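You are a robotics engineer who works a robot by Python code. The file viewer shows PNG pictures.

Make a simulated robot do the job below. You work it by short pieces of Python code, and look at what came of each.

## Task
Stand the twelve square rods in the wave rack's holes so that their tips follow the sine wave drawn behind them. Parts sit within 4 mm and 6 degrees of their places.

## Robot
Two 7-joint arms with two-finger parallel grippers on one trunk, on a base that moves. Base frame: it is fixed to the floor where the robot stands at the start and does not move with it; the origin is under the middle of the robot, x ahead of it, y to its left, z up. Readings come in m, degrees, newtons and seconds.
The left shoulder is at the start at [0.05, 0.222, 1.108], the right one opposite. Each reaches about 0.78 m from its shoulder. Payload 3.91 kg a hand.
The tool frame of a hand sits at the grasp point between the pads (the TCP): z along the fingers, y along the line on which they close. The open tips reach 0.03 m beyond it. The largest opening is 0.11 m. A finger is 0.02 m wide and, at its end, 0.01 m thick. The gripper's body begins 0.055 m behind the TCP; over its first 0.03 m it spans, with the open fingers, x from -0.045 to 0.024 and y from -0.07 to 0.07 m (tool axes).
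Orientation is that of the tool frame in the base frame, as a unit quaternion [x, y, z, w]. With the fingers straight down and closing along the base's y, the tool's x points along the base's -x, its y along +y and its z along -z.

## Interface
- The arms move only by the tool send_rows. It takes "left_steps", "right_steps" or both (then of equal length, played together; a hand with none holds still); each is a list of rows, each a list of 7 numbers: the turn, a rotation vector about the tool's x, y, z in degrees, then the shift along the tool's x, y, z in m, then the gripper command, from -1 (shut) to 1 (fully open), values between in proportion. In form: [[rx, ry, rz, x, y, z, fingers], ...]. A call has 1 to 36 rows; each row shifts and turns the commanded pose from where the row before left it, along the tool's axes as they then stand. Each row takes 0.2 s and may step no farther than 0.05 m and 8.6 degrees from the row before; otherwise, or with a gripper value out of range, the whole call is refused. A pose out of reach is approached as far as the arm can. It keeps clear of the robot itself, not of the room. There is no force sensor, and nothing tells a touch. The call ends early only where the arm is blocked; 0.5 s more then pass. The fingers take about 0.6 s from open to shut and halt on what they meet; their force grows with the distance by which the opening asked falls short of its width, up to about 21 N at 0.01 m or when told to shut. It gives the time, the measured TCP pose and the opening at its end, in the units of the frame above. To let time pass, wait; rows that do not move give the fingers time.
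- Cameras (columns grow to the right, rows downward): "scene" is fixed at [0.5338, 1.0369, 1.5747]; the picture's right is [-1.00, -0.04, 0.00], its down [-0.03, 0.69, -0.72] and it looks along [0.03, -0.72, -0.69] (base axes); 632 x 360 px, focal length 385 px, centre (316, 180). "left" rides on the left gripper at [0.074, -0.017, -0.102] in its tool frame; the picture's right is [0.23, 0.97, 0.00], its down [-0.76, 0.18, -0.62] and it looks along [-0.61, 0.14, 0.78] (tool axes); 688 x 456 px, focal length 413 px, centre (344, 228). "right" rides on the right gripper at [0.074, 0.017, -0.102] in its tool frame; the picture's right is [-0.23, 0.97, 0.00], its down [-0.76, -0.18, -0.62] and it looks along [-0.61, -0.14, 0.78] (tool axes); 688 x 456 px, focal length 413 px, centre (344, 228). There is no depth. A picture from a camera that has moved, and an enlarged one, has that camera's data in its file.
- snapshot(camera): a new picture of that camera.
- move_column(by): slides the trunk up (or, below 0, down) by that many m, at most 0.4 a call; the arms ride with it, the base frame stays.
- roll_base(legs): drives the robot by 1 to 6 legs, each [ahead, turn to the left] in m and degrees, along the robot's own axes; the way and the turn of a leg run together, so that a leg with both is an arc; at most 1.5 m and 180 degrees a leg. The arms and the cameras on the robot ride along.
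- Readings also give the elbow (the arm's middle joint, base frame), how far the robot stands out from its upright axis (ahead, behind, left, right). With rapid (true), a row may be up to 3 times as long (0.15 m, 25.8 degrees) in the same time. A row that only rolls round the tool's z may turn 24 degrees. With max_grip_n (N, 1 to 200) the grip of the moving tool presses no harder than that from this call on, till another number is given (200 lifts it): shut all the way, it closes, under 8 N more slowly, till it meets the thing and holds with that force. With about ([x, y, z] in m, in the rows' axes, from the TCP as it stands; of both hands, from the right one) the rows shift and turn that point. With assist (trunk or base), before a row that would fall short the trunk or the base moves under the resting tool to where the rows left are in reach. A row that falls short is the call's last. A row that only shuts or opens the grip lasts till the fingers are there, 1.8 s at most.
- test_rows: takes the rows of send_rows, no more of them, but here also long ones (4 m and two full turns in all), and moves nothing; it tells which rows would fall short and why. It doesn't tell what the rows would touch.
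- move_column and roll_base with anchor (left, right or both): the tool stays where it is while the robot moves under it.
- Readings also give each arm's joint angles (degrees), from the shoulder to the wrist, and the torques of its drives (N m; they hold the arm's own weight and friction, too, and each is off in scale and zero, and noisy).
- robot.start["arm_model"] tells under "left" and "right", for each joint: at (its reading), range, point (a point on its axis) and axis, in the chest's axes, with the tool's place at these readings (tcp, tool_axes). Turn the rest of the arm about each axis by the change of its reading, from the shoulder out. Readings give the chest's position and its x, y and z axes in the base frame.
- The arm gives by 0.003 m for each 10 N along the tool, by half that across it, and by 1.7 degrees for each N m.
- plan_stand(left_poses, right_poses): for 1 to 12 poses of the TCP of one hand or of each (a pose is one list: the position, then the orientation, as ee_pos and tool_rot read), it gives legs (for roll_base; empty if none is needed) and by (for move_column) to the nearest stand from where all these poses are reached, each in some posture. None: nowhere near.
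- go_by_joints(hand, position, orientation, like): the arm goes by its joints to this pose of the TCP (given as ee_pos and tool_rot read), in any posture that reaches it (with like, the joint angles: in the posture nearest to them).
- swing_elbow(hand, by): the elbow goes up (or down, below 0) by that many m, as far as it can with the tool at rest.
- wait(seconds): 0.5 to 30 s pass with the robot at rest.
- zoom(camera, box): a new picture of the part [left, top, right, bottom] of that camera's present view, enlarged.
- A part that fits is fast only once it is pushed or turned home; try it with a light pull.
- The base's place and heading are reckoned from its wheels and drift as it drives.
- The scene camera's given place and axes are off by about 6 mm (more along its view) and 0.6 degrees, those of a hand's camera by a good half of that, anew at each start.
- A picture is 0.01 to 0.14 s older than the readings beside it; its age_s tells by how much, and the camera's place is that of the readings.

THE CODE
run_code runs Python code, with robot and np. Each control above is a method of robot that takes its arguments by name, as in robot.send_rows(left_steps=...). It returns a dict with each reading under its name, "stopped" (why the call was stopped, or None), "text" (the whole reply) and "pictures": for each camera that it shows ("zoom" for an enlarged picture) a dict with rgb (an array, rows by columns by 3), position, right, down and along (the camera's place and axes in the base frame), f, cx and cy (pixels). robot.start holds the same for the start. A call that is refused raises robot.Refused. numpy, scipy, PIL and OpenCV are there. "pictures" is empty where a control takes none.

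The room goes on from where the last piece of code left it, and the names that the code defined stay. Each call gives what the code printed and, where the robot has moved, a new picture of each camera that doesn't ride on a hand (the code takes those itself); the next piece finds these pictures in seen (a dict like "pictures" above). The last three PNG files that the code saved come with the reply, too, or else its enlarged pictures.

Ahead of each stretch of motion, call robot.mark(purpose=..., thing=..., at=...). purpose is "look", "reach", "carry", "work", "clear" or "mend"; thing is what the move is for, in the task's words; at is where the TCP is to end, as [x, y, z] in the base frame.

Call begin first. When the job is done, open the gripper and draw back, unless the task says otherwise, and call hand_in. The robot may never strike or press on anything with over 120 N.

Request:
begin()

```text
The code runs in /workdir/runs/start0.
time: 0.0
left_ee_pos: [0.2698, 0.3013, 1.1686]
left_tool_rot: [0.0, 1.0, 0.0, 0.0]
left_width: 0.11
left_joint angles: [5.8, 121.9, 32.0, 116.5, -43.1, 104.1, -139.6]
left_joint torques: [5.37, 7.51, 5.57, -3.91, 0.01, -0.03, -0.02]
left_elbow: [0.0502, 0.4696, 1.2736]
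right_ee_pos: [0.3342, 0.0662, 1.1612]
right_tool_rot: [0.001, 1.0, 0.0, 0.0]
right_width: 0.11
right_joint angles: [111.3, -2.4, -65.7, 80.4, -70.9, 115.1, -88.3]
right_joint torques: [10.92, 1.78, 5.8, -0.85, -0.15, -0.1, -0.03]
right_elbow: [0.3228, -0.1932, 1.2228]
trunk travel left (down, up): [-0.35, 0.132]
robot x, y, heading: [0.0031, -0.0011, 0.0]
stands out: [0.392, 0.293, 0.544, 0.293]
chest position: [-0.0011, -0.0, 1.1083]
chest axes: [[1.0, 0.0, 0.0], [0.0, 1.0, 0.0], [0.0, 0.0, 1.0]]
at 0 s; pictures: scene
```

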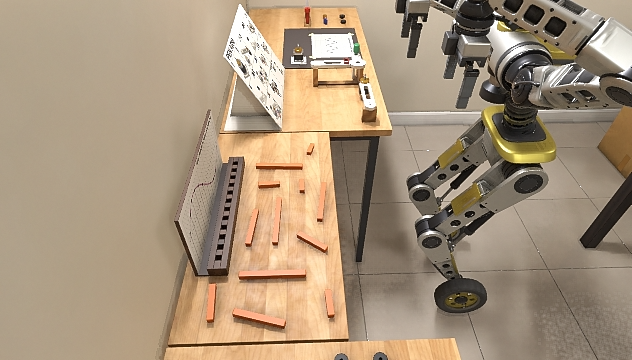

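```python
import numpy as np, json
from PIL import Image
print(robot.start.keys())
print({k:v for k,v in robot.start.items() if k not in ('pictures','text')})
for k,p in robot.start['pictures'].items():
    print(k,{a:b for a,b in p.items() if a!='rgb'})
z=robot.zoom(camera='scene',box=[160,100,370,350])
p=z['pictures']['zoom']; print({a:b for a,b in p.items() if a!='rgb'}, p['rgb'].shape)
Image.fromarray(p['rgb']).save('z0.png')
for c in ('left','right'):
    s=robot.snapshot(camera=c); p=s['pictures'][c]
    print({a:b for a,b in p.items() if a!='rgb'})
    Image.fromarray(p['rgb']).save(c+'0.png')
```

```text
dict_keys(['stopped', 'text', 'time', 'left_ee_pos', 'left_tool_rot', 'left_width', 'left_joint angles', 'left_joint torques', 'left_elbow', 'right_ee_pos', 'right_tool_rot', 'right_width', 'right_joint angles', 'right_joint torques', 'right_elbow', 'trunk travel left (down, up)', 'robot x, y, heading', 'stands out', 'chest position', 'chest axes', 'pictures', 'arm_model'])
{'stopped': None, 'time': 0.0, 'left_ee_pos': [0.2698, 0.3013, 1.1686], 'left_tool_rot': [0.0, 1.0, 0.0, 0.0], 'left_width': 0.11, 'left_joint angles': [5.8, 121.9, 32.0, 116.5, -43.1, 104.1, -139.6], 'left_joint torques': [5.37, 7.51, 5.57, -3.91, 0.01, -0.03, -0.02], 'left_elbow': [0.0502, 0.4696, 1.2736], 'right_ee_pos': [0.3342, 0.0662, 1.1612], 'right_tool_rot': [0.001, 1.0, 0.0, 0.0], 'right_width': 0.11, 'right_joint angles': [111.3, -2.4, -65.7, 80.4, -70.9, 115.1, -88.3], 'right_joint torques': [10.92, 1.78, 5.8, -0.85, -0.15, -0.1, -0.03], 'right_elbow': [0.3228, -0.1932, 1.2228], 'trunk travel left (down, up)': [-0.35, 0.132], 'robot x, y, heading': [0.0031, -0.0011, 0.0], 'stands out': [0.392, 0.293, 0.544, 0.293], 'chest position': [-0.0011, -0.0, 1.1083], 'chest axes': [[1.0, 0.0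, 0.0], [0.0, 1.0, 0.0], [0.0, 0.0, 1.0]], 'arm_model': {'left': {'at': [5.82, 121.87, 32.0, 116.47, -43.11, 104.08, -139.56], 'range': [[-66.0, 170.0], [-23.0, 147.0], [-147.0, 147.0], [2.0, 144.0], [-164.0, 164.0], [-115.0, 115.0], [-172.0, 172.0]], 'point': [[0.05, 0.1578, 0.0], [0.05, 0.2222, 0.0], [0.0452, 0.2981, 0.0469], [0.05, 0.4694, 0.167], [0.1242, 0.4241, 0.2036], [0.2688, 0.301, 0.2513], [0.2688, 0.301, 0.1963]], 'axis': [[0.0, -1.0, 0.0], [0.9948, 0.0, 0.1015], [0.0536, -0.8493, -0.5252], [0.6002, 0.4478, -0.6628], [-0.7383, 0.6289, -0.2437], [0.6485, 0.7612, 0.0], [-0.0003, 0.0002, 1.0]], 'slides': [False, False, False, False, False, False, False], 'tcp': [0.2689, 0.3009, 0.0613], 'tool_axes': [[-1.0, -0.0002, -0.0003], [-0.0002, 1.0, -0.0002], [0.0003, -0.0002, -1.0]]}, 'right': {'at': [111.29, -2.38, -65.74, 80.38, -70.92, 115.09, -88.32], 'range': [[-66.0, 170.0], [-23.0, 147.0], [-147.0, 147.0], [2.0, 144.0], [-164.0, 164.0], [-115.0, 115.0], [-172.0, 172.0]], 'point': [[0.05, -0.1578, 0.0], [0.05, -0.2222, 0.0], [0.1331, -0.2185, 0.0324], [0.3234, -0.1917, 0.1153], [0.3399, -0.1105, 0.1604], [0.3348, 0.0668, 0.2435], [0.3348, 0.0668, 0.1885]], 'axis': [[0.0, -1.0, 0.0], [0.363, 0.0, -0.9318], [0.931, 0.0415, 0.3627], [-0.3151, -0.4105, 0.8557], [-0.0263, 0.9051, 0.4245], [-0.9996, -0.029, 0.0], [0.0, 0.0005, -1.0]], 'slides': [False, False, False, False, False, False, False], 'tcp': [0.3348, 0.0668, 0.0535], 'tool_axes': [[-1.0, 0.0003, 0.0], [0.0003, 1.0, 0.0005], [0.0, 0.0005, -1.0]]}}}
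scene {'position': array([0.5338, 1.0369, 1.5747]), 'right': array([-0.9993, -0.0364,  0.    ]), 'down': array([-0.0252,  0.6927, -0.7208]), 'along': array([ 0.0262, -0.7203, -0.6931]), 'f': 384.7, 'cx': 316.0, 'cy': 180.0, 'age_s': 0.029}
right {'position': array([0.2607, 0.0829, 1.2628]), 'right': array([2.275e-01, 9.738e-01, 9.000e-04]), 'down': array([ 0.7619, -0.1786,  0.6225]), 'along': array([ 0.6064, -0.1409, -0.7826]), 'f': 413.2, 'cx': 344.0, 'cy': 228.0, 'age_s': 0.04}
left {'position': array([0.1955, 0.284 , 1.2711]), 'right': array([-0.226 ,  0.9741, -0.0016]), 'down': array([0.761 , 0.1776, 0.624 ]), 'along': array([ 0.6082,  0.1397, -0.7814]), 'f': 413.2, 'cx': 344.0, 'cy': 228.0, 'age_s': 0.051}
{'position': array([0.5338, 1.0369, 1.5747]), 'right': array([-0.9993, -0.0364,  0.    ]), 'down': array([-0.0252,  0.6927, -0.7208]), 'along': array([ 0.0262, -0.7203, -0.6931]), 'f': 553.9, 'cx': 389.4, 'cy': 115.2, 'age_s': 0.029} (360, 632, 3)
{'position': array([0.1955, 0.284 , 1.2711]), 'right': array([-0.226 ,  0.9741, -0.0016]), 'down': array([0.761 , 0.1776, 0.624 ]), 'along': array([ 0.6082,  0.1397, -0.7814]), 'f': 413.2, 'cx': 344.0, 'cy': 228.0, 'age_s': 0.051}
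{'position': array([0.2607, 0.0829, 1.2628]), 'right': array([2.275e-01, 9.738e-01, 9.000e-04]), 'down': array([ 0.7619, -0.1786,  0.6225]), 'along': array([ 0.6064, -0.1409, -0.7826]), 'f': 413.2, 'cx': 344.0, 'cy': 228.0, 'age_s': 0.04}
at 0 s; pictures: z0.png, left0.png, right0.png
```

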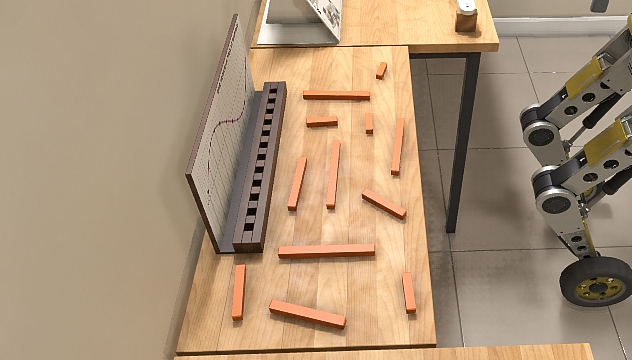

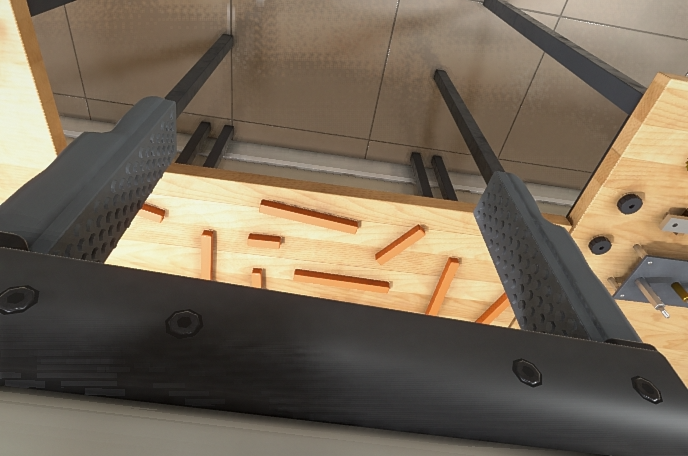

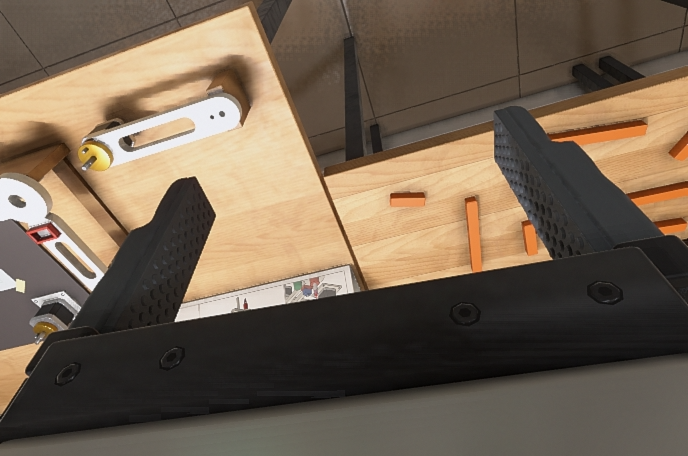

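```python
P={}
P['scene']=robot.start['pictures']['scene']
def zm(cam,box,name):
    z=robot.zoom(camera=cam,box=box); p=z['pictures']['zoom']; P[name]=p
    Image.fromarray(p['rgb']).save(name+'.png'); 
    return p
for c in ('left','right'):
    P[c+'0']=robot.snapshot(camera=c)['pictures'][c]
zm('scene',[160,100,300,200],'za'); zm('scene',[160,190,300,290],'zb'); zm('scene',[170,250,350,350],'zc')
for n in ('za','zb','zc'): print(P[n]['f'],P[n]['cx'],P[n]['cy'],P[n]['rgb'].shape)
```

```text
1384.8 625.6 288.0 (360, 632, 3)
1384.8 625.6 -36.0 (360, 632, 3)
1350.6 512.6 -241.3 (360, 632, 3)
at 0 s; pictures: za.png, zb.png, zc.png
```

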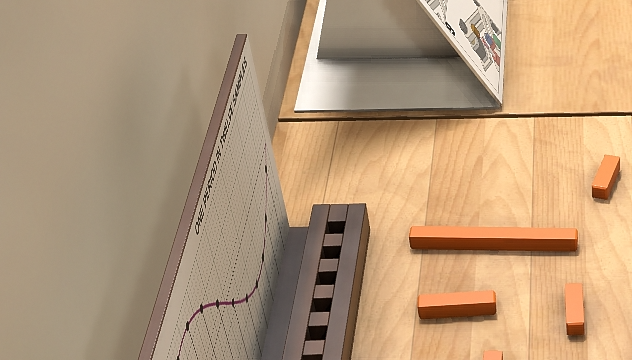

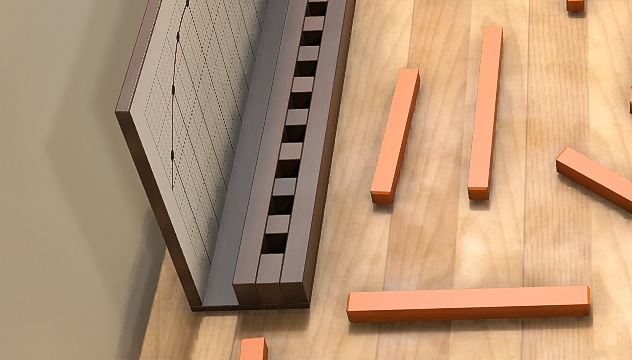

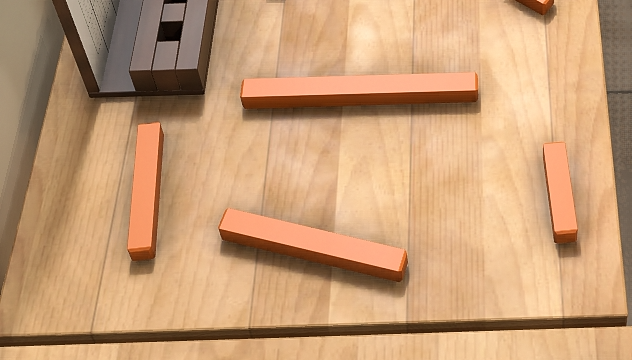

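```python
import cv2
def mosaic(cam,box,s=6,tw=None):
    # returns picture dict with s x magnification
    base=robot.snapshot(camera=cam)['pictures'][cam]
    H,W=base['rgb'].shape[:2]
    tw=W//s; th=H//s
    x0,y0,x1,y1=box
    out=np.zeros(((y1-y0)*s,(x1-x0)*s,3),np.uint8)
    f=base['f']*s; cx=(base['cx']-x0)*s; cy=(base['cy']-y0)*s
    for yy in range(y0,y1,th-2):
        for xx in range(x0,x1,tw-2):
            xa=min(xx,W-tw); ya=min(yy,H-th)
            p=robot.zoom(camera=cam,box=[xa,ya,xa+tw,ya+th])['pictures']['zoom']
            k=f/p['f']
            M=np.array([[k,0,cx-k*p['cx']+0.5*(k-1)],[0,k,cy-k*p['cy']+0.5*(k-1)]])
            w=cv2.warpAffine(p['rgb'],M,(out.shape[1],out.shape[0]),flags=cv2.INTER_CUBIC)
            m=cv2.warpAffine(np.ones(p['rgb'].shape[:2],np.uint8)*255,M,(out.shape[1],out.shape[0]),flags=cv2.INTER_NEAREST)
            m=cv2.erode(m,np.ones((5,5),np.uint8))>0
            out[m]=w[m]
    d=dict(base); d.update(rgb=out,f=f,cx=cx,cy=cy)
    return d
S=mosaic('scene',[165,100,350,345]); P['S']=S
Image.fromarray(S['rgb']).save('S.png')
print(S['f'],S['cx'],S['cy'],S['rgb'].shape)
```

```text
2308.2 906.0 480.0 (1470, 1110, 3)
at 0 s; pictures: S.png
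```

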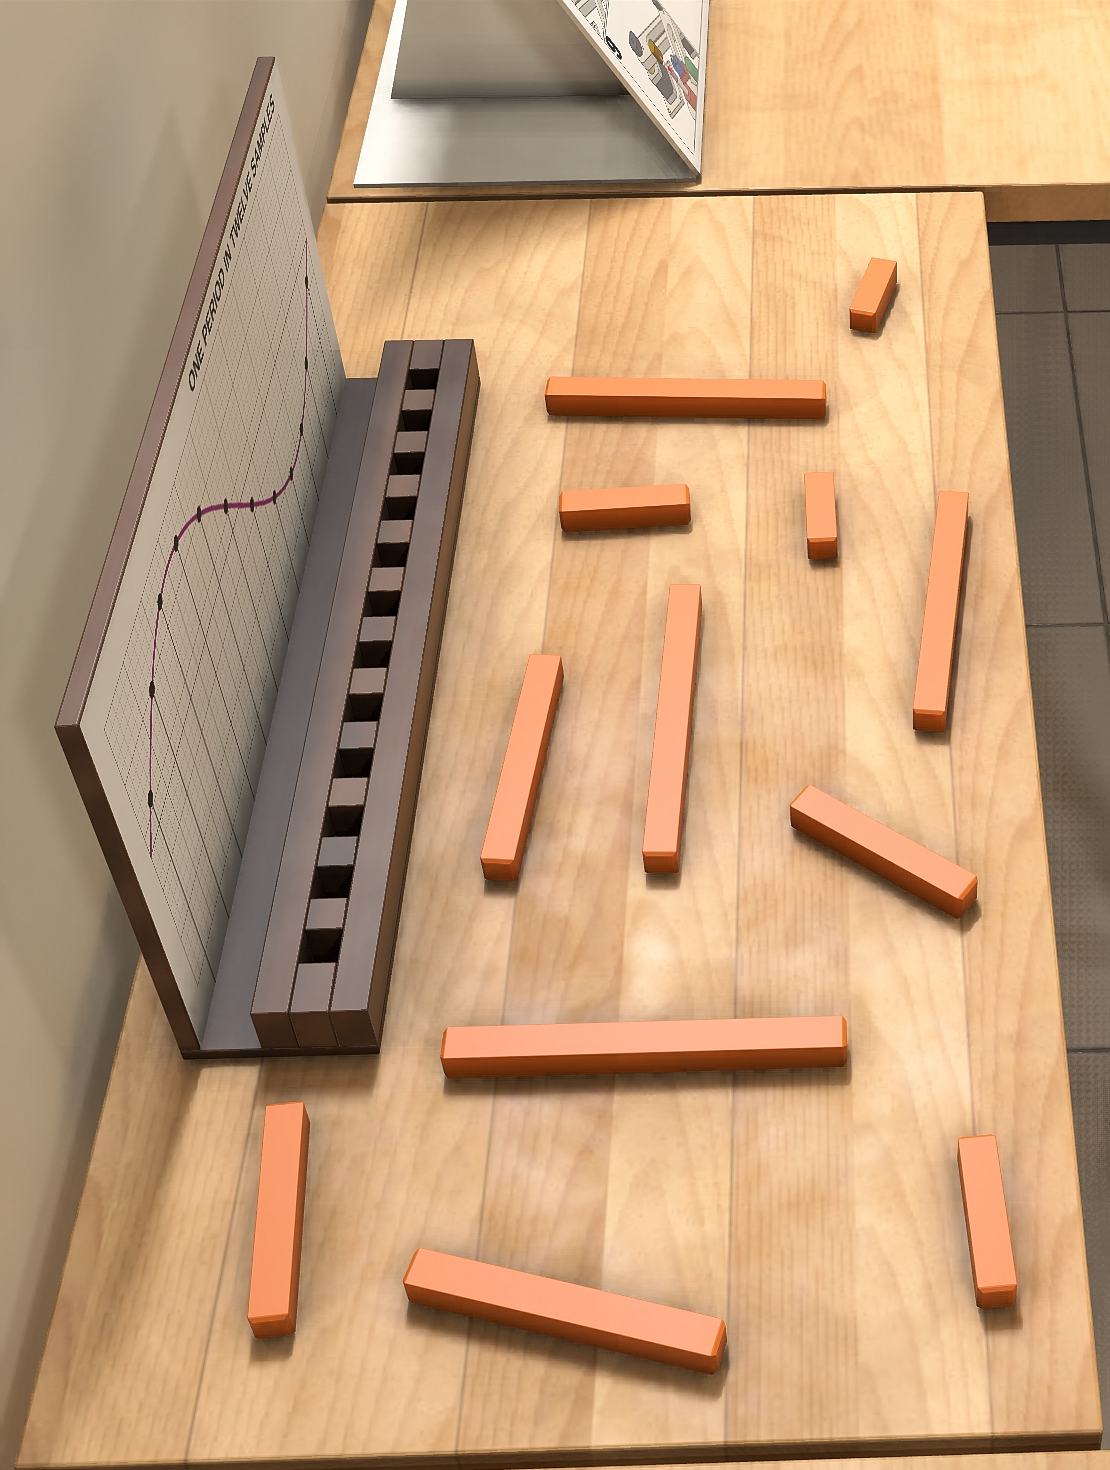

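```python
L0=mosaic('left',[130,160,530,330],s=3); P['L0']=L0
R0=mosaic('right',[320,90,688,290],s=3); P['R0']=R0
Image.fromarray(L0['rgb']).save('L0.png');Image.fromarray(R0['rgb']).save('R0.png')
```

```text
at 0 s; pictures: L0.png, R0.png
```

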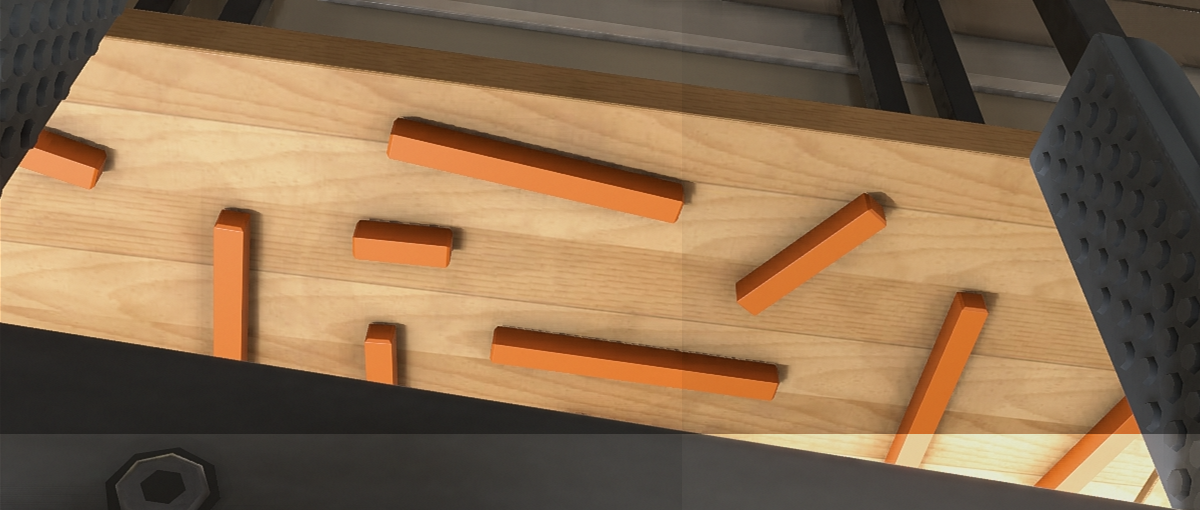

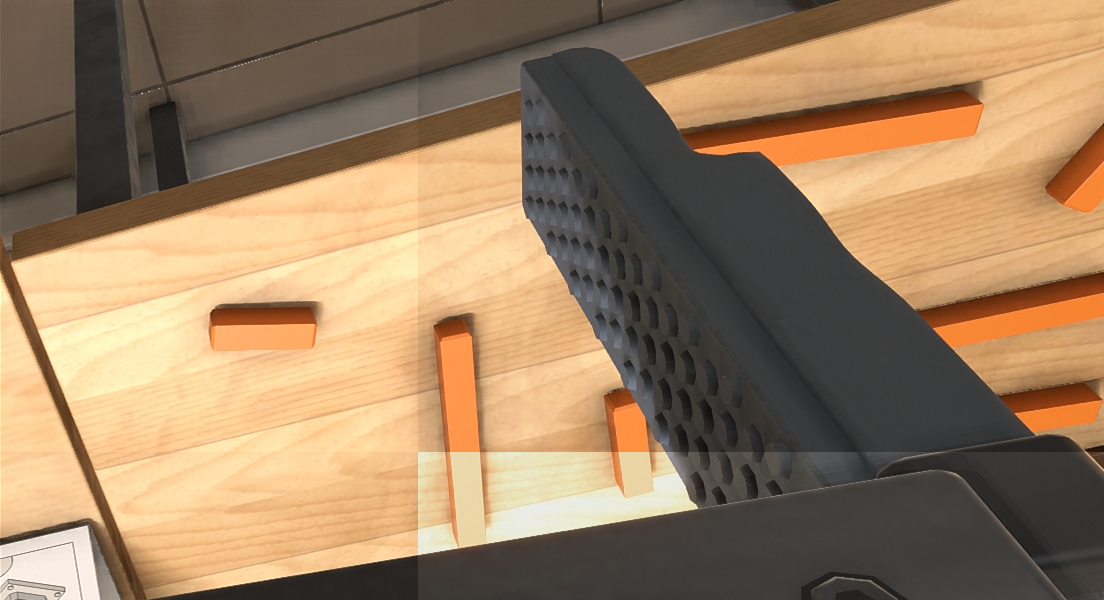

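```python
def ray(p,u,v):
    d=p['along']+p['right']*(u-p['cx'])/p['f']+p['down']*(v-p['cy'])/p['f']
    return np.array(p['position']),d/np.linalg.norm(d)
def proj(p,X):
    d=np.asarray(X)-p['position']
    z=d@p['along']
    return np.stack([p['cx']+p['f']*(d@p['right'])/z,p['cy']+p['f']*(d@p['down'])/z],-1)
def tri(obs):
    A=np.zeros((3,3));b=np.zeros(3)
    rs=[ray(*o) for o in obs]
    for o,d in rs:
        M=np.eye(3)-np.outer(d,d);A+=M;b+=M@o
    X=np.linalg.solve(A,b)
    return X,[round(1000*np.linalg.norm(np.cross(X-o,d)),1) for o,d in rs]
def onz(p,u,v,z):
    o,d=ray(p,u,v); return o+d*(z-o[2])/d[2]
np.set_printoptions(precision=4,suppress=True,linewidth=160)
print(tri([(S,968,492),(L0,392,134)]))
print(tri([(S,939,491),(L0,388,156)]))
print(tri([(S,945,710),(L0,683,199),(R0,982,104)]))
print(tri([(S,914,709),(L0,677,222),(R0,975,135)]))
print(tri([(S,833,473),(L0,354,237)]))
print(tri([(S,836,537),(L0,452,245)]))
print(tri([(S,701,585),(L0,492,342)]))
print(tri([(S,678,852),(L0,778,381)]))
print(tri([(S,897,261),(R0,212,324)]))
print(tri([(S,877,313),(R0,315,321),(L0,102,166)]))
print(tri([(S,851,310),(R0,313,348),(L0,92,189)]))
print(tri([(S,823,381),(R0,438,336),(L0,216,224)]))
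print(tri([(S,959,897),(L0,884,223)]))
```

```text
(array([0.5351, 0.2484, 0.8125]), [np.float64(3.3), np.float64(3.3)])
(array([0.5487, 0.2476, 0.8118]), [np.float64(3.1), np.float64(3.1)])
(array([0.5429, 0.3837, 0.8103]), [np.float64(2.6), np.float64(3.2), np.float64(1.9)])
(array([0.5564, 0.384 , 0.8107]), [np.float64(2.7), np.float64(3.5), np.float64(2.2)])
(array([0.6   , 0.237 , 0.8124]), [np.float64(3.6), np.float64(3.6)])
(array([0.5951, 0.2829, 0.8135]), [np.float64(2.1), np.float64(2.1)])
(array([0.6559, 0.3126, 0.8119]), [np.float64(3.6), np.float64(3.6)])
(array([0.6498, 0.4648, 0.813 ]), [np.float64(2.9), np.float64(2.9)])
(array([0.5746, 0.0736, 0.8101]), [np.float64(1.4), np.float64(1.4)])
(array([0.5838, 0.1184, 0.8124]), [np.float64(2.5), np.float64(1.1), np.float64(2.7)])
(array([0.5977, 0.1151, 0.8128]), [np.float64(3.5), np.float64(0.4), np.float64(3.6)])
(array([0.6078, 0.1704, 0.8104]), [np.float64(1.8), np.float64(2.1), np.float64(3.7)])
(array([0.5348, 0.4827, 0.8121]), [np.float64(2.8), np.float64(2.8)])
at 0 s; pictures: none, as the robot has not moved
```

```python
rods_px={
'A':[(872,259),(897,261),(877,313),(851,310)],
'B':[(549,377),(548,394),(823,398),(823,381)],
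'C':[(561,492),(562,510),(688,502),(686,484)],
'D':[(805,473),(833,473),(836,537),(807,537)],
'E':[(939,491),(968,492),(945,710),(914,709)],
'F':[(670,585),(701,585),(678,852),(644,851)],
'G':[(530,655),(562,656),(516,860),(481,859)],
'H':[(808,786),(792,805),(959,897),(975,876)],
'I':[(446,1027),(444,1052),(844,1040),(842,1016)],
'J':[(267,1104),(304,1102),(289,1315),(249,1316)],
'K':[(958,1137),(995,1135),(1016,1285),(978,1286)],
'L':[(419,1248),(407,1279),(711,1351),(722,1320)]}
for k,c in rods_px.items():
    X=np.array([onz(S,u,v,0.812) for u,v in c])
    a=(X[0]+X[1])/2;b=(X[2]+X[3])/2
    print(k,((a+b)/2)[:2],'L',round(np.linalg.norm(a-b)*1000,1),'w',round(np.linalg.norm(X[0]-X[1])*1000,1),round(np.linalg.norm(X[2]-X[3])*1000,1),'ang',round(np.degrees(np.arctan2(*(b-a)[[1,0]])),1))
# rack
b=onz(S,379,1052,0.798);print('rack base corner',b, onz(S,184,1058,0.798))
def hgt(p,u,v,xy):
    o,d=ray(p,u,v)
    t=((np.array(xy[:2])-o[:2])@d[:2])/(d[:2]@d[:2]); return o+t*d
print(hgt(S,369,1009,b), hgt(S,378,1045,b))
b2=onz(S,184,1058,0.798);print(hgt(S,56,726,b2))
for u,v in [(252,1012),(369,1009),(385,341),(473,339),(299,963),(336,962),(343,928),(306,928),(408,389),(437,388),(440,369),(411,369)]:
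    print((u,v),onz(S,u,v,0.832))
print('table',[onz(S,u,v,0.798) for u,v in [(985,193),(328,203),(1101,1430),(17,1466)]])
```

```text
A [0.5845 0.0983] L 43.8 w 13.3 13.7 ang 78.5
B [0.6746 0.1819] L 136.8 w 12.8 12.7 ang -179.2
C [0.6954 0.2607] L 59.1 w 12.3 12.4 ang -172.7
D [0.6024 0.2624] L 43.1 w 13.4 13.5 ang 95.2
E [0.5436 0.3191] L 135.8 w 13.8 13.4 ang 86.9
F [0.6575 0.3917] L 149.9 w 14.1 13.9 ang 92.2
G [0.7189 0.4175] L 111.3 w 14.2 14.3 ang 88.6
H [0.5647 0.4576] L 83.0 w 11.9 12.3 ang 148.1
I [0.6513 0.5525] L 151.5 w 11.0 10.7 ang -176.0
J [0.7746 0.6283] L 83.6 w 13.6 13.8 ang 99.2
K [0.52   0.6204] L 58.5 w 13.7 13.3 ang 97.9
L [0.667  0.6598] L 111.7 w 11.9 11.5 ang 168.4
rack base corner [0.7549 0.5555 0.798 ] [0.8294 0.5608 0.798 ]
[0.7541 0.5551 0.8271] [0.7545 0.5553 0.8027]
[0.8285 0.5603 0.9951]
(252, 1012) [0.7962 0.5612 0.832 ]
(369, 1009) [0.7526 0.5583 0.832 ]
(385, 341) [0.8233 0.1752 0.832 ]
(473, 339) [0.78   0.1721 0.832 ]
(299, 963) [0.7835 0.539  0.832 ]
(336, 962) [0.7695 0.538  0.832 ]
(343, 928) [0.7701 0.5225 0.832 ]
(306, 928) [0.7844 0.523  0.832 ]
(408, 389) [0.8051 0.2103 0.832 ]
(437, 388) [0.7912 0.2091 0.832 ]
(440, 369) [0.7923 0.1951 0.832 ]
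(411, 369) [0.8064 0.1957 0.832 ]
table [array([ 0.5275, -0.0026,  0.798 ]), array([0.8916, 0.0198, 0.798 ]), array([0.48 , 0.693, 0.798]), array([0.8444, 0.7185, 0.798 ])]
at 0 s; pictures: none, as the robot has not moved
```

```python
G=mosaic('scene',[385,0,520,120],s=6); P['G']=G
Image.fromarray(G['rgb']).save('G.png')
G2=mosaic('scene',[320,60,632,360],s=3); P['G2']=G2
Image.fromarray(G2['rgb']).save('G2.png')
# board plane
p0=onz(S,200,1049,0.802); p1=onz(S,346,379,0.802); print(p0,p1)
n=np.cross(p1-p0,[0,0,1]);n/=np.linalg.norm(n)
for u,v in [(150,798),(152,690),(160,602),(176,543),(199,514),(226,506),(252,504),(274,497),(291,474),(301,429),(306,363),(306,281),(78,725),(274,57)]:
    o,d=ray(S,u,v); X=o+d*((p0-o)@n)/(d@n); print(X, round((X[2]-0.802)*1000,1))
sc=P['scene']
for nm,(u,v) in dict(rt=(393,129),lt=(455,338),lt2=(167,348)).items(): print(nm,onz(sc,u,v,0.798))
print('leg',onz(sc,359,261,0))
```

```text
[0.8228 0.5591 0.802 ] [0.8489 0.1705 0.802 ]
[0.8249 0.5271 0.9157] 113.7
[0.8269 0.4969 0.9399] 137.9
[0.829  0.4667 0.9542] 152.2
[0.831  0.4366 0.9545] 152.5
[0.833  0.4069 0.9404] 138.4
[0.835  0.377  0.9153] 113.3
[0.837  0.3475 0.8875] 85.5
[0.8389 0.3188 0.8635] 61.5
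[0.8409 0.289  0.849 ] 47.0
[0.8429 0.2595 0.8497] 47.7
[0.8449 0.2289 0.8635] 61.5
[0.8469 0.1995 0.889 ] 87.0
[0.8229 0.5573 0.9923] 190.3
[0.8489 0.1704 0.9941] 192.1
rt [ 0.3122 -0.0282  0.798 ]
lt [0.2627 0.6844 0.798 ]
lt2 [0.8438 0.7258 0.798 ]
leg [ 0.3646 -0.0414  0.    ]
at 0 s; pictures: G.png, G2.png
```

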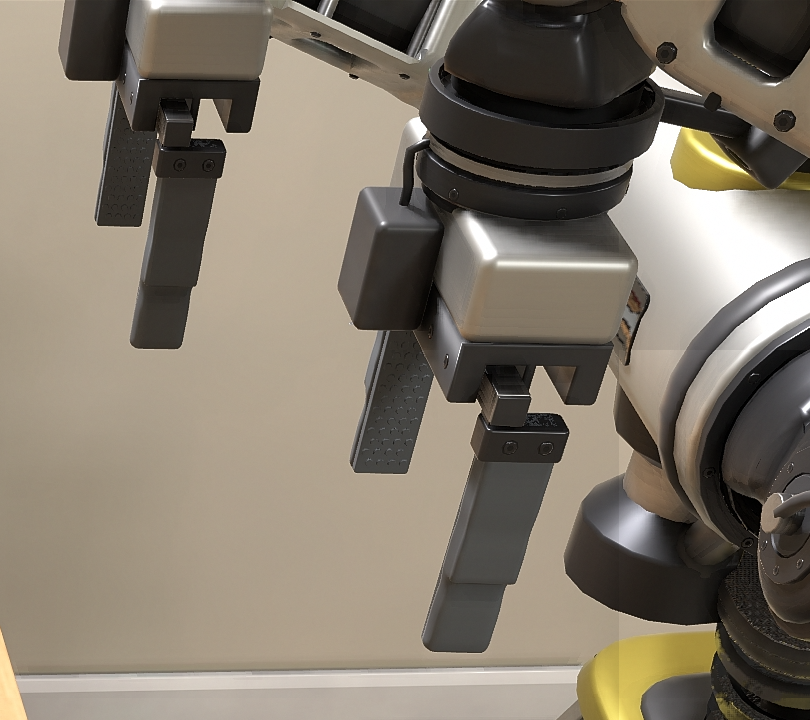

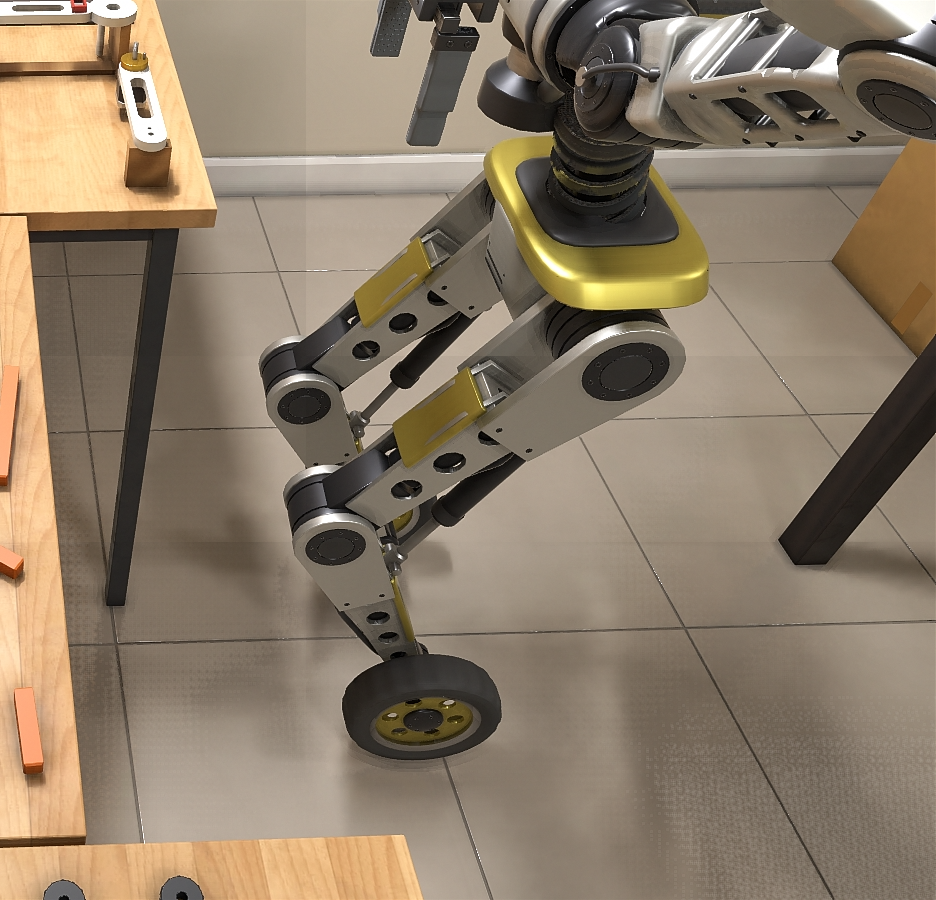

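```python
from scipy.spatial.transform import Rotation as Rot
def Rq(q): return Rot.from_quat(q).as_matrix()
st=robot.start
pl=P['left0']; Rl=Rq(st['left_tool_rot']); tl=np.array(st['left_ee_pos'])
def rect_tool(p,R,t,plane,val,ar,br,res=0.0002):
    # plane 'x': image cols = y, rows = z ; plane 'y': cols = x, rows = z
    a=np.arange(ar[0],ar[1],res); b=np.arange(br[0],br[1],res)
    A,B=np.meshgrid(a,b)
    if plane=='x': X=np.stack([np.full_like(A,val),A,B],-1)
    else: X=np.stack([A,np.full_like(A,val),B],-1)
    uv=proj(p,X@R.T+t).astype(np.float32)
    im=cv2.remap(p['rgb'],uv[...,0]-.5,uv[...,1]-.5,cv2.INTER_CUBIC)
    im=np.clip(255*(im/255.)**0.6,0,255).astype(np.uint8)
    for x in np.arange(np.ceil(ar[0]*100),ar[1]*100):
        c=int(round((x/100-ar[0])/res)); cv2.line(im,(c,0),(c,im.shape[0]),(0,255,0) if x else (255,0,0),1); cv2.putText(im,str(int(x*10)),(c+2,12),0,0.4,(255,255,0))
    for x in np.arange(np.ceil(br[0]*100),br[1]*100):
        c=int(round((x/100-br[0])/res)); cv2.line(im,(0,c),(im.shape[1],c),(0,255,0) if x else (255,0,0),1); cv2.putText(im,str(int(x*10)),(2,c+12),0,0.4,(255,255,0))
    return im
Image.fromarray(rect_tool(pl,Rl,tl,'x',0.010,(-0.09,0.09),(-0.07,0.04))).save('f1.png')
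Image.fromarray(rect_tool(G,Rl,tl,'y',0.065,(-0.07,0.06),(-0.13,0.05))).save('f2.png')
```

```text
at 0 s; pictures: f1.png, f2.png
```

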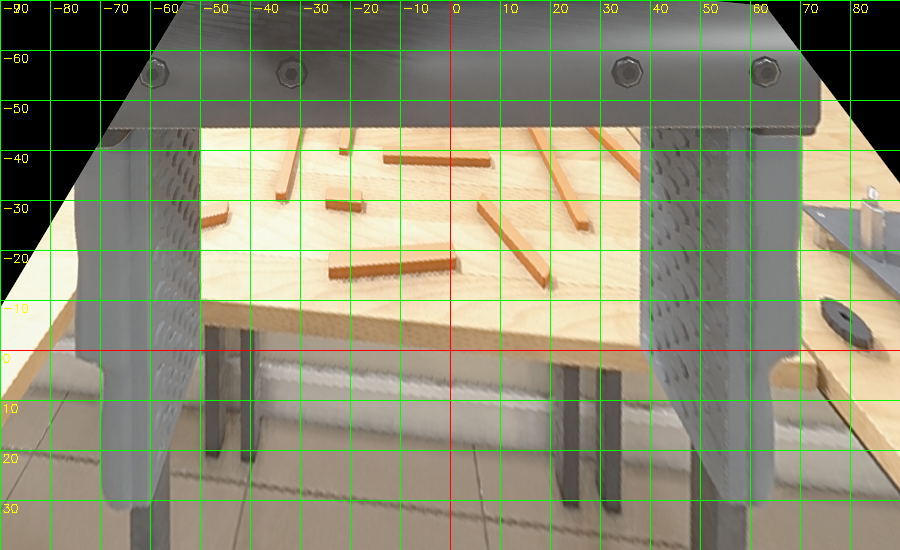

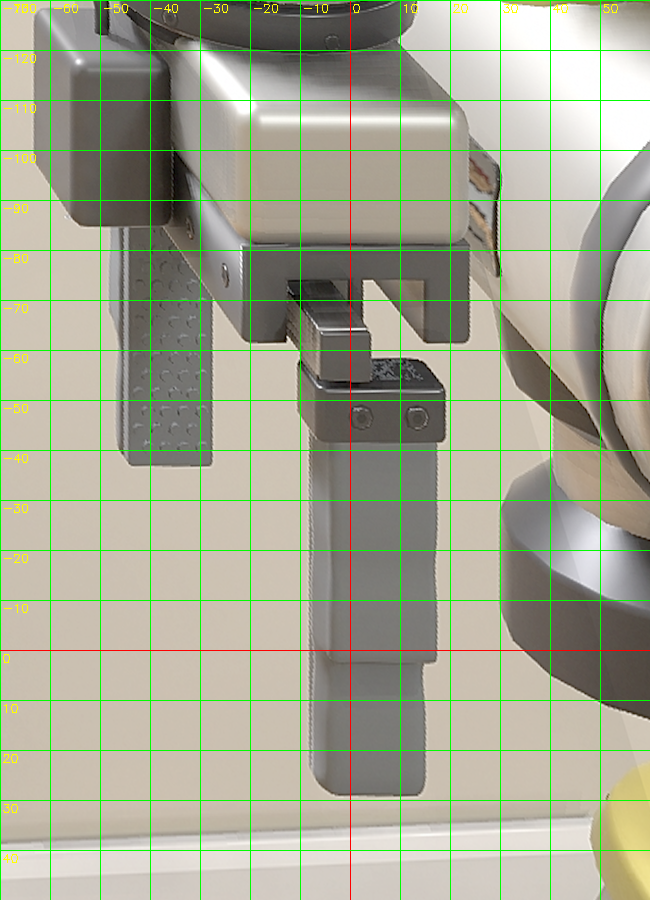

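```python
AM=robot.start['arm_model']
def rotm(a,t):
    K=np.array([[0,-a[2],a[1]],[a[2],0,-a[0]],[-a[1],a[0],0]]); return np.eye(3)+np.sin(t)*K+(1-np.cos(t))*K@K
class Arm:
    def __init__(s,h):
        m=AM[h]; s.h=h; s.q0=np.radians(m['at']); s.lim=np.radians(m['range']); s.P=np.array(m['point']); s.A=np.array(m['axis']); s.A/=np.linalg.norm(s.A,axis=1)[:,None]
        s.t=np.array(m['tcp']); s.R=Rot.from_matrix(np.array(m['tool_axes']).T).as_matrix()
    def fk(s,q,full=False):
        R=np.eye(3);t=np.zeros(3);Ps=[];As=[]
        for i in range(7):
            Ps.append(R@s.P[i]+t);As.append(R@s.A[i])
            Ri=rotm(s.A[i],q[i]-s.q0[i]); t=t+R@(s.P[i]-Ri@s.P[i]); R=R@Ri
        p=R@s.t+t; Rt=R@s.R
        if full: return p,Rt,np.array(Ps),np.array(As)
        return p,Rt
    def ik(s,p,R,q,it=60,ns=0.3):
        q=q.copy(); mid=s.lim.mean(1); rng=(s.lim[:,1]-s.lim[:,0])/2
        for k in range(it):
            pc,Rc,Ps,As=s.fk(q,True)
            e=np.r_[p-pc,0.25*Rot.from_matrix(R@Rc.T).as_rotvec()]
            J=np.vstack([np.cross(As,pc-Ps).T,0.25*As.T])
            Ji=J.T@np.linalg.inv(J@J.T+1e-4*np.eye(6))
            u=(q-mid)/rng; g=-(u**5)*ns*(k<it-6)
            dq=Ji@e+(np.eye(7)-Ji@J)@g
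            dq*=min(1,0.4/ (np.abs(dq).max()+1e-9))
            q=np.clip(q+dq,s.lim[:,0],s.lim[:,1])
        pc,Rc=s.fk(q)
        err=np.linalg.norm(np.r_[p-pc,0.25*Rot.from_matrix(R@Rc.T).as_rotvec()])
        return q,err,np.degrees(np.minimum(q-s.lim[:,0],s.lim[:,1]-q)).min()
ARM={h:Arm(h) for h in ('left','right')}
ZT=0.798
rods={}
for k,c in rods_px.items():
    X=np.array([onz(S,u,v,0.812) for u,v in c]); a=(X[0]+X[1])/2;b=(X[2]+X[3])/2
    Lm=np.linalg.norm(a-b)+0.0025; Ls=np.array([46.9,61.1,85.8,114.2,138.9,153.1])/1000
    rods[k]=dict(c=((a+b)/2)[:2],ang=np.degrees(np.arctan2(*(b-a)[[1,0]])),L=Ls[np.argmin(abs(Ls-Lm))])
Z=np.array([0,0,1.])
def pickR(psi,al):
    u=np.array([np.cos(np.radians(psi)),np.sin(np.radians(psi)),0]);a=np.radians(al)
    z=u*np.sin(a)-Z*np.cos(a); x=u*np.cos(a)+Z*np.sin(a); return np.stack([x,np.cross(z,x),z],1),u
def placeR(psi,be):
    u=np.array([np.cos(np.radians(psi)),np.sin(np.radians(psi)),0]);a=np.radians(be)
    z=u*np.sin(a)-Z*np.cos(a); x=-u*np.cos(a)-Z*np.sin(a); return np.stack([x,np.cross(z,x),z],1),u
for u,v in [(230,40),(440,72),(490,2),(205,125),(228,128),(416,155),(436,158)]: print((u,v),onz(P['left0'],u,v,0))
for u,v in [(628,204),(599,245),(640,260),(617,298),(660,75),(569,218)]: print((u,v),onz(P['left0'],u,v,0.8))
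print('rear leg',onz(G2,810,550,0),'wheel',onz(G2,422,765,0))
for nm,(u,v),y in [('knee',(335,545),0.2),('hip',(625,372),0.2),('yel',(570,305),0.15),('yel2',(705,295),0.15)]:
    o,d=ray(G2,u,v); print(nm,o+d*(y-o[1])/d[1])
```

```text
(230, 40) [0.5826 0.0335 0.    ]
(440, 72) [0.5308 0.6575 0.    ]
(490, 2) [0.3224 0.7217 0.    ]
(205, 125) [ 0.8668 -0.0313  0.    ]
(228, 128) [0.8604 0.0429 0.    ]
(416, 155) [0.8145 0.6803 0.    ]
(436, 158) [0.8099 0.7516 0.    ]
(628, 204) [0.4306 0.7437 0.8   ]
(599, 245) [0.5068 0.7498 0.8   ]
(640, 260) [0.5197 0.8302 0.8   ]
(617, 298) [0.6047 0.8502 0.8   ]
(660, 75) [0.2669 0.6646 0.8   ]
(569, 218) [0.4712 0.6774 0.8   ]
rear leg [-0.8041 -0.1894  0.    ] wheel [-0.0628  0.2198  0.    ]
knee [0.1583 0.2    0.4835]
hip [-0.0662  0.2     0.775 ]
yel [-0.0139  0.15    0.8176]
yel2 [-0.139   0.15    0.8346]
at 0 s; pictures: none, as the robot has not moved
```

```python
import time
H1=onz(S,321,945,0.827); H12=onz(S,424,379,0.827); print(H1,H12,np.linalg.norm(H1-H12)/11)
holes=[H1+(H12-H1)*i/11 for i in range(12)]
dv=H1-H12; psi_r=np.degrees(np.arctan2(dv[1],dv[0]))-90; print(psi_r)
HL=np.array([114.2,138.9,153.1,153.1,138.9,114.2,85.8,61.1,46.9,46.9,61.1,85.8])/1000
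def grip_l(L): return min(L-0.008,0.058)
def pick_pose(k,psi,al):
    r=rods[k]; R,u=pickR(psi,al); l=grip_l(r['L'])
    g=np.r_[r['c'],ZT+0.001]+u*(r['L']/2-l)   # lowest finger corner
    return g-R@np.array([-0.01,0,0.03]),R
def place_pose(i,al,up=0):
    R,u=placeR(psi_r,90-al); l=grip_l(HL[i])
    g=np.r_[holes[i][:2],0.802+l+up]+u*0.006
    return g-R@np.array([-0.01,0,0.03]),R
rs=np.random.RandomState(0)
def best(arm,p,R,stand,n=4):
    x,y,th,zc=stand; Rb=rotm(Z,np.radians(th)); pc=Rb.T@(p-np.array([x,y,zc])); Rc=Rb.T@R
    out=(-99,None)
    w=pc-0.19*Rc[:,2]; d=np.linalg.norm(w-arm.P[1])
    if d>0.585: return (-99,None,d)
    for i in range(n):
        q=np.radians([30,40,0,80,0,0,0])+rs.randn(7)*np.array([.4,.4,.6,.3,1.2,.8,1.5]); q=np.clip(q,arm.lim[:,0],arm.lim[:,1])
        q,e,m=arm.ik(pc,Rc,q,it=35)
        if e<0.002 and m>out[0]: out=(m,q)
    return out+(d,)
def evalstand(h,stand,al):
    arm=ARM[h]; s=''
    for k,r in rods.items():
        s+=k+':'
        for psi in (r['ang'],r['ang']-180):
            psi=(psi+180)%360-180
            if abs(psi)>125: continue
            m,q,d=best(arm,*pick_pose(k,psi,al),stand); s+=' %d>%d(%.2f)'%(psi,m,d)
        s+=' | '
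    s+='\n   '
    for i in (0,2,5,8,11):
        m,q,d=best(arm,*place_pose(i,al),stand); s+=' h%d %d(%.2f)'%(i+1,m,d)
    return s
t=time.time()
for h,stand in [('left',(0.2,0.3,0,1.108)),('right',(0.2,0.3,0,1.108)),('left',(0.26,0.26,0,1.15))]:
    print(h,stand,evalstand(h,stand,45)); 
print(time.time()-t)
```

```text
[0.7785 0.5271 0.827 ] [0.8005 0.1971 0.827 ] 0.030066632274700456
3.808990412054513
left (0.2, 0.3, 0, 1.108) A: 78>-99(0.67) -101>28(0.47) | B: 0>16(0.47) | C: 7>17(0.42) | D: 95>-99(0.58) -84>36(0.38) | E: 86>8(0.47) -93>27(0.34) | F: 92>9(0.51) -87>49(0.43) | G: 88>2(0.55) -91>51(0.50) | H: -31>2(0.23) | I: 4>19(0.31) | J: 99>13(0.57) -80>16(0.58) | K: 97>5(0.34) -82>40(0.39) | L: -11>29(0.35) | 
    h1 38(0.39) h3 32(0.39) h6 29(0.42) h9 24(0.47) h12 9(0.53)
right (0.2, 0.3, 0, 1.108) A: 78>32(0.36) -101>11(0.43) | B: 0>26(0.34) | C: 7>29(0.35) | D: 95>41(0.40) -84>6(0.51) | E: 86>26(0.34) -93>3(0.51) | F: 92>36(0.47) -87>-99(0.62) | G: 88>29(0.52) -91>-99(0.70) | H: -31>-99(0.52) | I: 4>-99(0.56) | J: 99>-99(0.69) -80>-99(0.88) | K: 97>9(0.50) -82>-99(0.77) | L: -11>-99(0.69) | 
    h1 -99(0.58) h3 3(0.54) h6 18(0.49) h9 29(0.45) h12 41(0.42)
left (0.26, 0.26, 0, 1.15) A: 78>-99(0.62) -101>37(0.42) | B: 0>16(0.42) | C: 7>11(0.38) | D: 95>2(0.53) -84>26(0.34) | E: 86>12(0.42) -93>19(0.31) | F: 92>-99(0.46) -87>40(0.39) | G: 88>11(0.50) -91>59(0.46) | H: -31>2(0.23) | I: 4>15(0.29) | J: 99>18(0.53) -80>27(0.57) | K: 97>6(0.30) -82>43(0.41) | L: -11>29(0.35) | 
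    h1 28(0.34) h3 28(0.35) h6 29(0.37) h9 26(0.42) h12 19(0.47)
1.9362051486968994
at 0 s; pictures: none, as the robot has not moved
```

```python
from scipy.spatial.transform import Slerp
def tochest(p,R,stand):
    x,y,th,zc=stand; Rb=rotm(Z,np.radians(th)); return Rb.T@(p-np.array([x,y,zc])),Rb.T@R
stand=(0.2,0.27,0,1.18)
arm=ARM['left']
def wrap(a): return (a+180)%360-180
PS={'A':-101.5,'B':0.8,'C':7.3,'D':-84.8,'E':-93.1,'F':-87.8,'G':-91.4,'H':-31.9,'I':4,'J':-80.8,'K':-82.1,'L':-11.6}
for k in PS:
    m,q,d=best(arm,*pick_pose(k,PS[k],45),stand,n=8); print(k,round(m),None if q is None else np.degrees(q).round(),round(d,2))
for i in (0,2,5,8,11):
    m,q,d=best(arm,*place_pose(i,45),stand,n=8); print(i+1,round(m),None if q is None else np.degrees(q).round(),round(d,2))
t=time.time();res=[]
for x in (0.16,0.22,0.28):
  for y in (0.2,0.26,0.32):
    for th in (-15,0,15):
      for zc in (1.108,1.2):
        sd=(x,y,th,zc)
        ms=[best(arm,*pick_pose(k,PS[k],45),sd,n=3) for k in 'ABCHIJ']+[best(arm,*place_pose(i,45),sd,n=3) for i in (0,11)]
        res.append((min(m[0] for m in ms),sd,[round(m[0]) for m in ms],round(max(m[2] for m in ms),3)))
for r in sorted(res,reverse=True)[:14]: print(r)
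print(time.time()-t)
```

```text
A 32 [ 60.   9. -92.  76. -85.  42. -49.] 0.49
B 20 [  43.   -3.  -78.   79.   -3.  -82. -101.] 0.48
C 28 [  32.    6.  -67.   93.  -12.  -87. -106.] 0.43
D 44 [  27.   30.  -48.  100. -111.   61.  -44.] 0.41
E 35 [  19.   36.  -44.  109. -107.   65.  -53.] 0.37
F 55 [ 40.  41. -57.  85. -85.  60. -66.] 0.46
G 56 [ 64.  38. -87.  61. -53.  59. -90.] 0.53
H 14 [-23.  -2.  13. 130.  34. -73. 137.] 0.29
I 30 [  17.   57.  -48.  114.   10.  -56. -114.] 0.35
J -99 None 0.62
K 51 [ -15.   80.  -18.   90.  -49.   61. -107.] 0.44
L 42 [  38.   79.  -75.  102.   31.  -17. -130.] 0.4
1 45 [ 21.  27. -21.  99.  12. -68.  28.] 0.41
3 46 [ 34.  32. -45.  98.  13. -69.  50.] 0.42
6 41 [ 40.  20. -53.  92.   6. -74.  56.] 0.44
9 25 [ 37.   2. -50.  77.  -7. -73.  54.] 0.48
12 16 [ 56.  -7. -73.  60.   8. -73.  73.] 0.53
(np.float64(9.66521044122199), (0.28, 0.26, 0, 1.2), [23, 21, 27, 10, 20, 32, 30, 20], np.float64(0.571))
(np.float64(8.62294478544346), (0.22, 0.32, -15, 1.2), [41, 26, 26, 9, 20, 28, 30, 21], np.float64(0.554))
(np.float64(8.067080527199954), (0.28, 0.32, 0, 1.2), [19, 12, 21, 8, 19, 32, 29, 11], np.float64(0.541))
(np.float64(3.2610052605626856), (0.28, 0.26, -15, 1.2), [39, 26, 23, 8, 3, 47, 20, 22], np.float64(0.544))
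(np.float64(0.0), (0.28, 0.32, -15, 1.2), [24, 19, 15, 5, 0, 47, 19, 25], np.float64(0.51))
(-99, (0.28, 0.32, 15, 1.2), [8, -99, 12, 14, 28, -99, 42, -99], np.float64(0.586))
(-99, (0.28, 0.32, 15, 1.108), [11, -99, 9, -99, 15, 33, 33, -99], np.float64(0.555))
(-99, (0.28, 0.32, 0, 1.108), [28, 12, 5, -99, 5, 36, 20, 12], np.float64(0.508))
(-99, (0.28, 0.32, -15, 1.108), [37, 19, 13, -99, -99, 54, 8, 15], np.float64(0.474))
(-99, (0.28, 0.26, 15, 1.2), [21, 11, 23, 15, 29, -99, 42, 6], np.float64(0.613))
(-99, (0.28, 0.26, 15, 1.108), [22, 10, -99, 0, 17, 18, 33, 7], np.float64(0.584))
(-99, (0.28, 0.26, 0, 1.108), [24, 15, 8, -99, 6, 21, 20, 17], np.float64(0.54))
(-99, (0.28, 0.26, -15, 1.108), [27, 20, 13, -99, -99, 43, 9, 16], np.float64(0.51))
(-99, (0.28, 0.2, 15, 1.2), [32, 23, 29, 19, 33, -99, 42, 17], np.float64(0.645))
8.347992181777954
at 0 s; pictures: none, as the robot has not moved
```

```python
def grip_l(L): return min(L-0.008,0.055)
t=time.time();res=[]
AL={k:45 for k in rods}; AL['H']=35; AL['J']=38
for x in (0.14,0.17,0.2,0.23,0.26):
  for y in (0.24,0.28,0.32,0.36):
    for th in (-25,-15,-5):
      for zc in (1.15,1.2):
        sd=(x,y,th,zc)
        mj=best(arm,*pick_pose('J',PS['J'],AL['J']),sd,n=3)
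        if mj[2]>0.565: continue
        ms=[best(arm,*pick_pose(k,PS[k],AL[k]),sd,n=5) for k in 'ABCHIK']+[mj]+[best(arm,*place_pose(i,45),sd,n=4) for i in (0,10)]+[best(arm,*place_pose(11,38),sd,n=4)]
        res.append((round(min(m[0] for m in ms)),sd,[round(m[0]) for m in ms],round(float(max(m[2] for m in ms)),3)))
for r in sorted(res,reverse=True)[:14]: print(r)
print(time.time()-t)
def pq(p,R): return [float(v) for v in p]+[float(v) for v in Rot.from_matrix(R).as_quat()]
ps=[pq(*pick_pose(k,PS[k],AL[k])) for k in 'ABCHIJKL']+[pq(*place_pose(i,45)) for i in (0,5,9,11)]
print(robot.plan_stand(left_poses=ps)['text'])
```

```text
(14, (0.17, 0.36, -15, 1.2), [31, 14, 26, 14, 28, 32, 18, 42, 21, 15], 0.564)
(10, (0.23, 0.32, -5, 1.2), [29, 16, 25, 10, 24, 42, 45, 36, 19, 13], 0.554)
(10, (0.2, 0.36, -15, 1.2), [33, 19, 24, 10, 23, 36, 48, 35, 22, 15], 0.54)
(9, (0.2, 0.32, -15, 1.2), [40, 22, 27, 9, 23, 24, 44, 35, 32, 27], 0.555)
(9, (0.17, 0.36, -25, 1.2), [46, 30, 26, 9, 23, 24, 44, 34, 35, 28], 0.544)
(9, (0.17, 0.32, -25, 1.2), [53, 29, 24, 9, 23, 24, 17, 34, 27, 27], 0.562)
(8, (0.23, 0.24, -25, 1.2), [37, 29, 26, 8, 10, 22, 35, 25, 32, 28], 0.562)
(7, (0.26, 0.28, -5, 1.2), [38, 24, 26, 7, 20, 32, 34, 30, 26, 18], 0.548)
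(7, (0.2, 0.28, -25, 1.2), [40, 26, 24, 7, 21, 20, 41, 29, 28, 20], 0.56)
(6, (0.26, 0.24, -15, 1.2), [40, 28, 25, 6, 19, 19, 41, 25, 25, 26], 0.551)
(6, (0.26, 0.24, -25, 1.2), [32, 20, 23, 6, 17, 14, 48, 20, 30, 30], 0.542)
(6, (0.23, 0.28, -15, 1.2), [49, 28, 23, 6, 20, 21, 37, 29, 30, 24], 0.551)
(6, (0.2, 0.32, -5, 1.15), [29, 17, 26, 6, 22, 39, 38, 37, 21, 12], 0.562)
(6, (0.2, 0.32, -25, 1.2), [51, 23, 27, 6, 19, 21, 45, 28, 24, 23], 0.539)
22.371753454208374
legs: [[0.0, 45.0], [0.4243, 0.0], [0.0, -60.0]]
by: 0.1
at 0 s; pictures: scene
```

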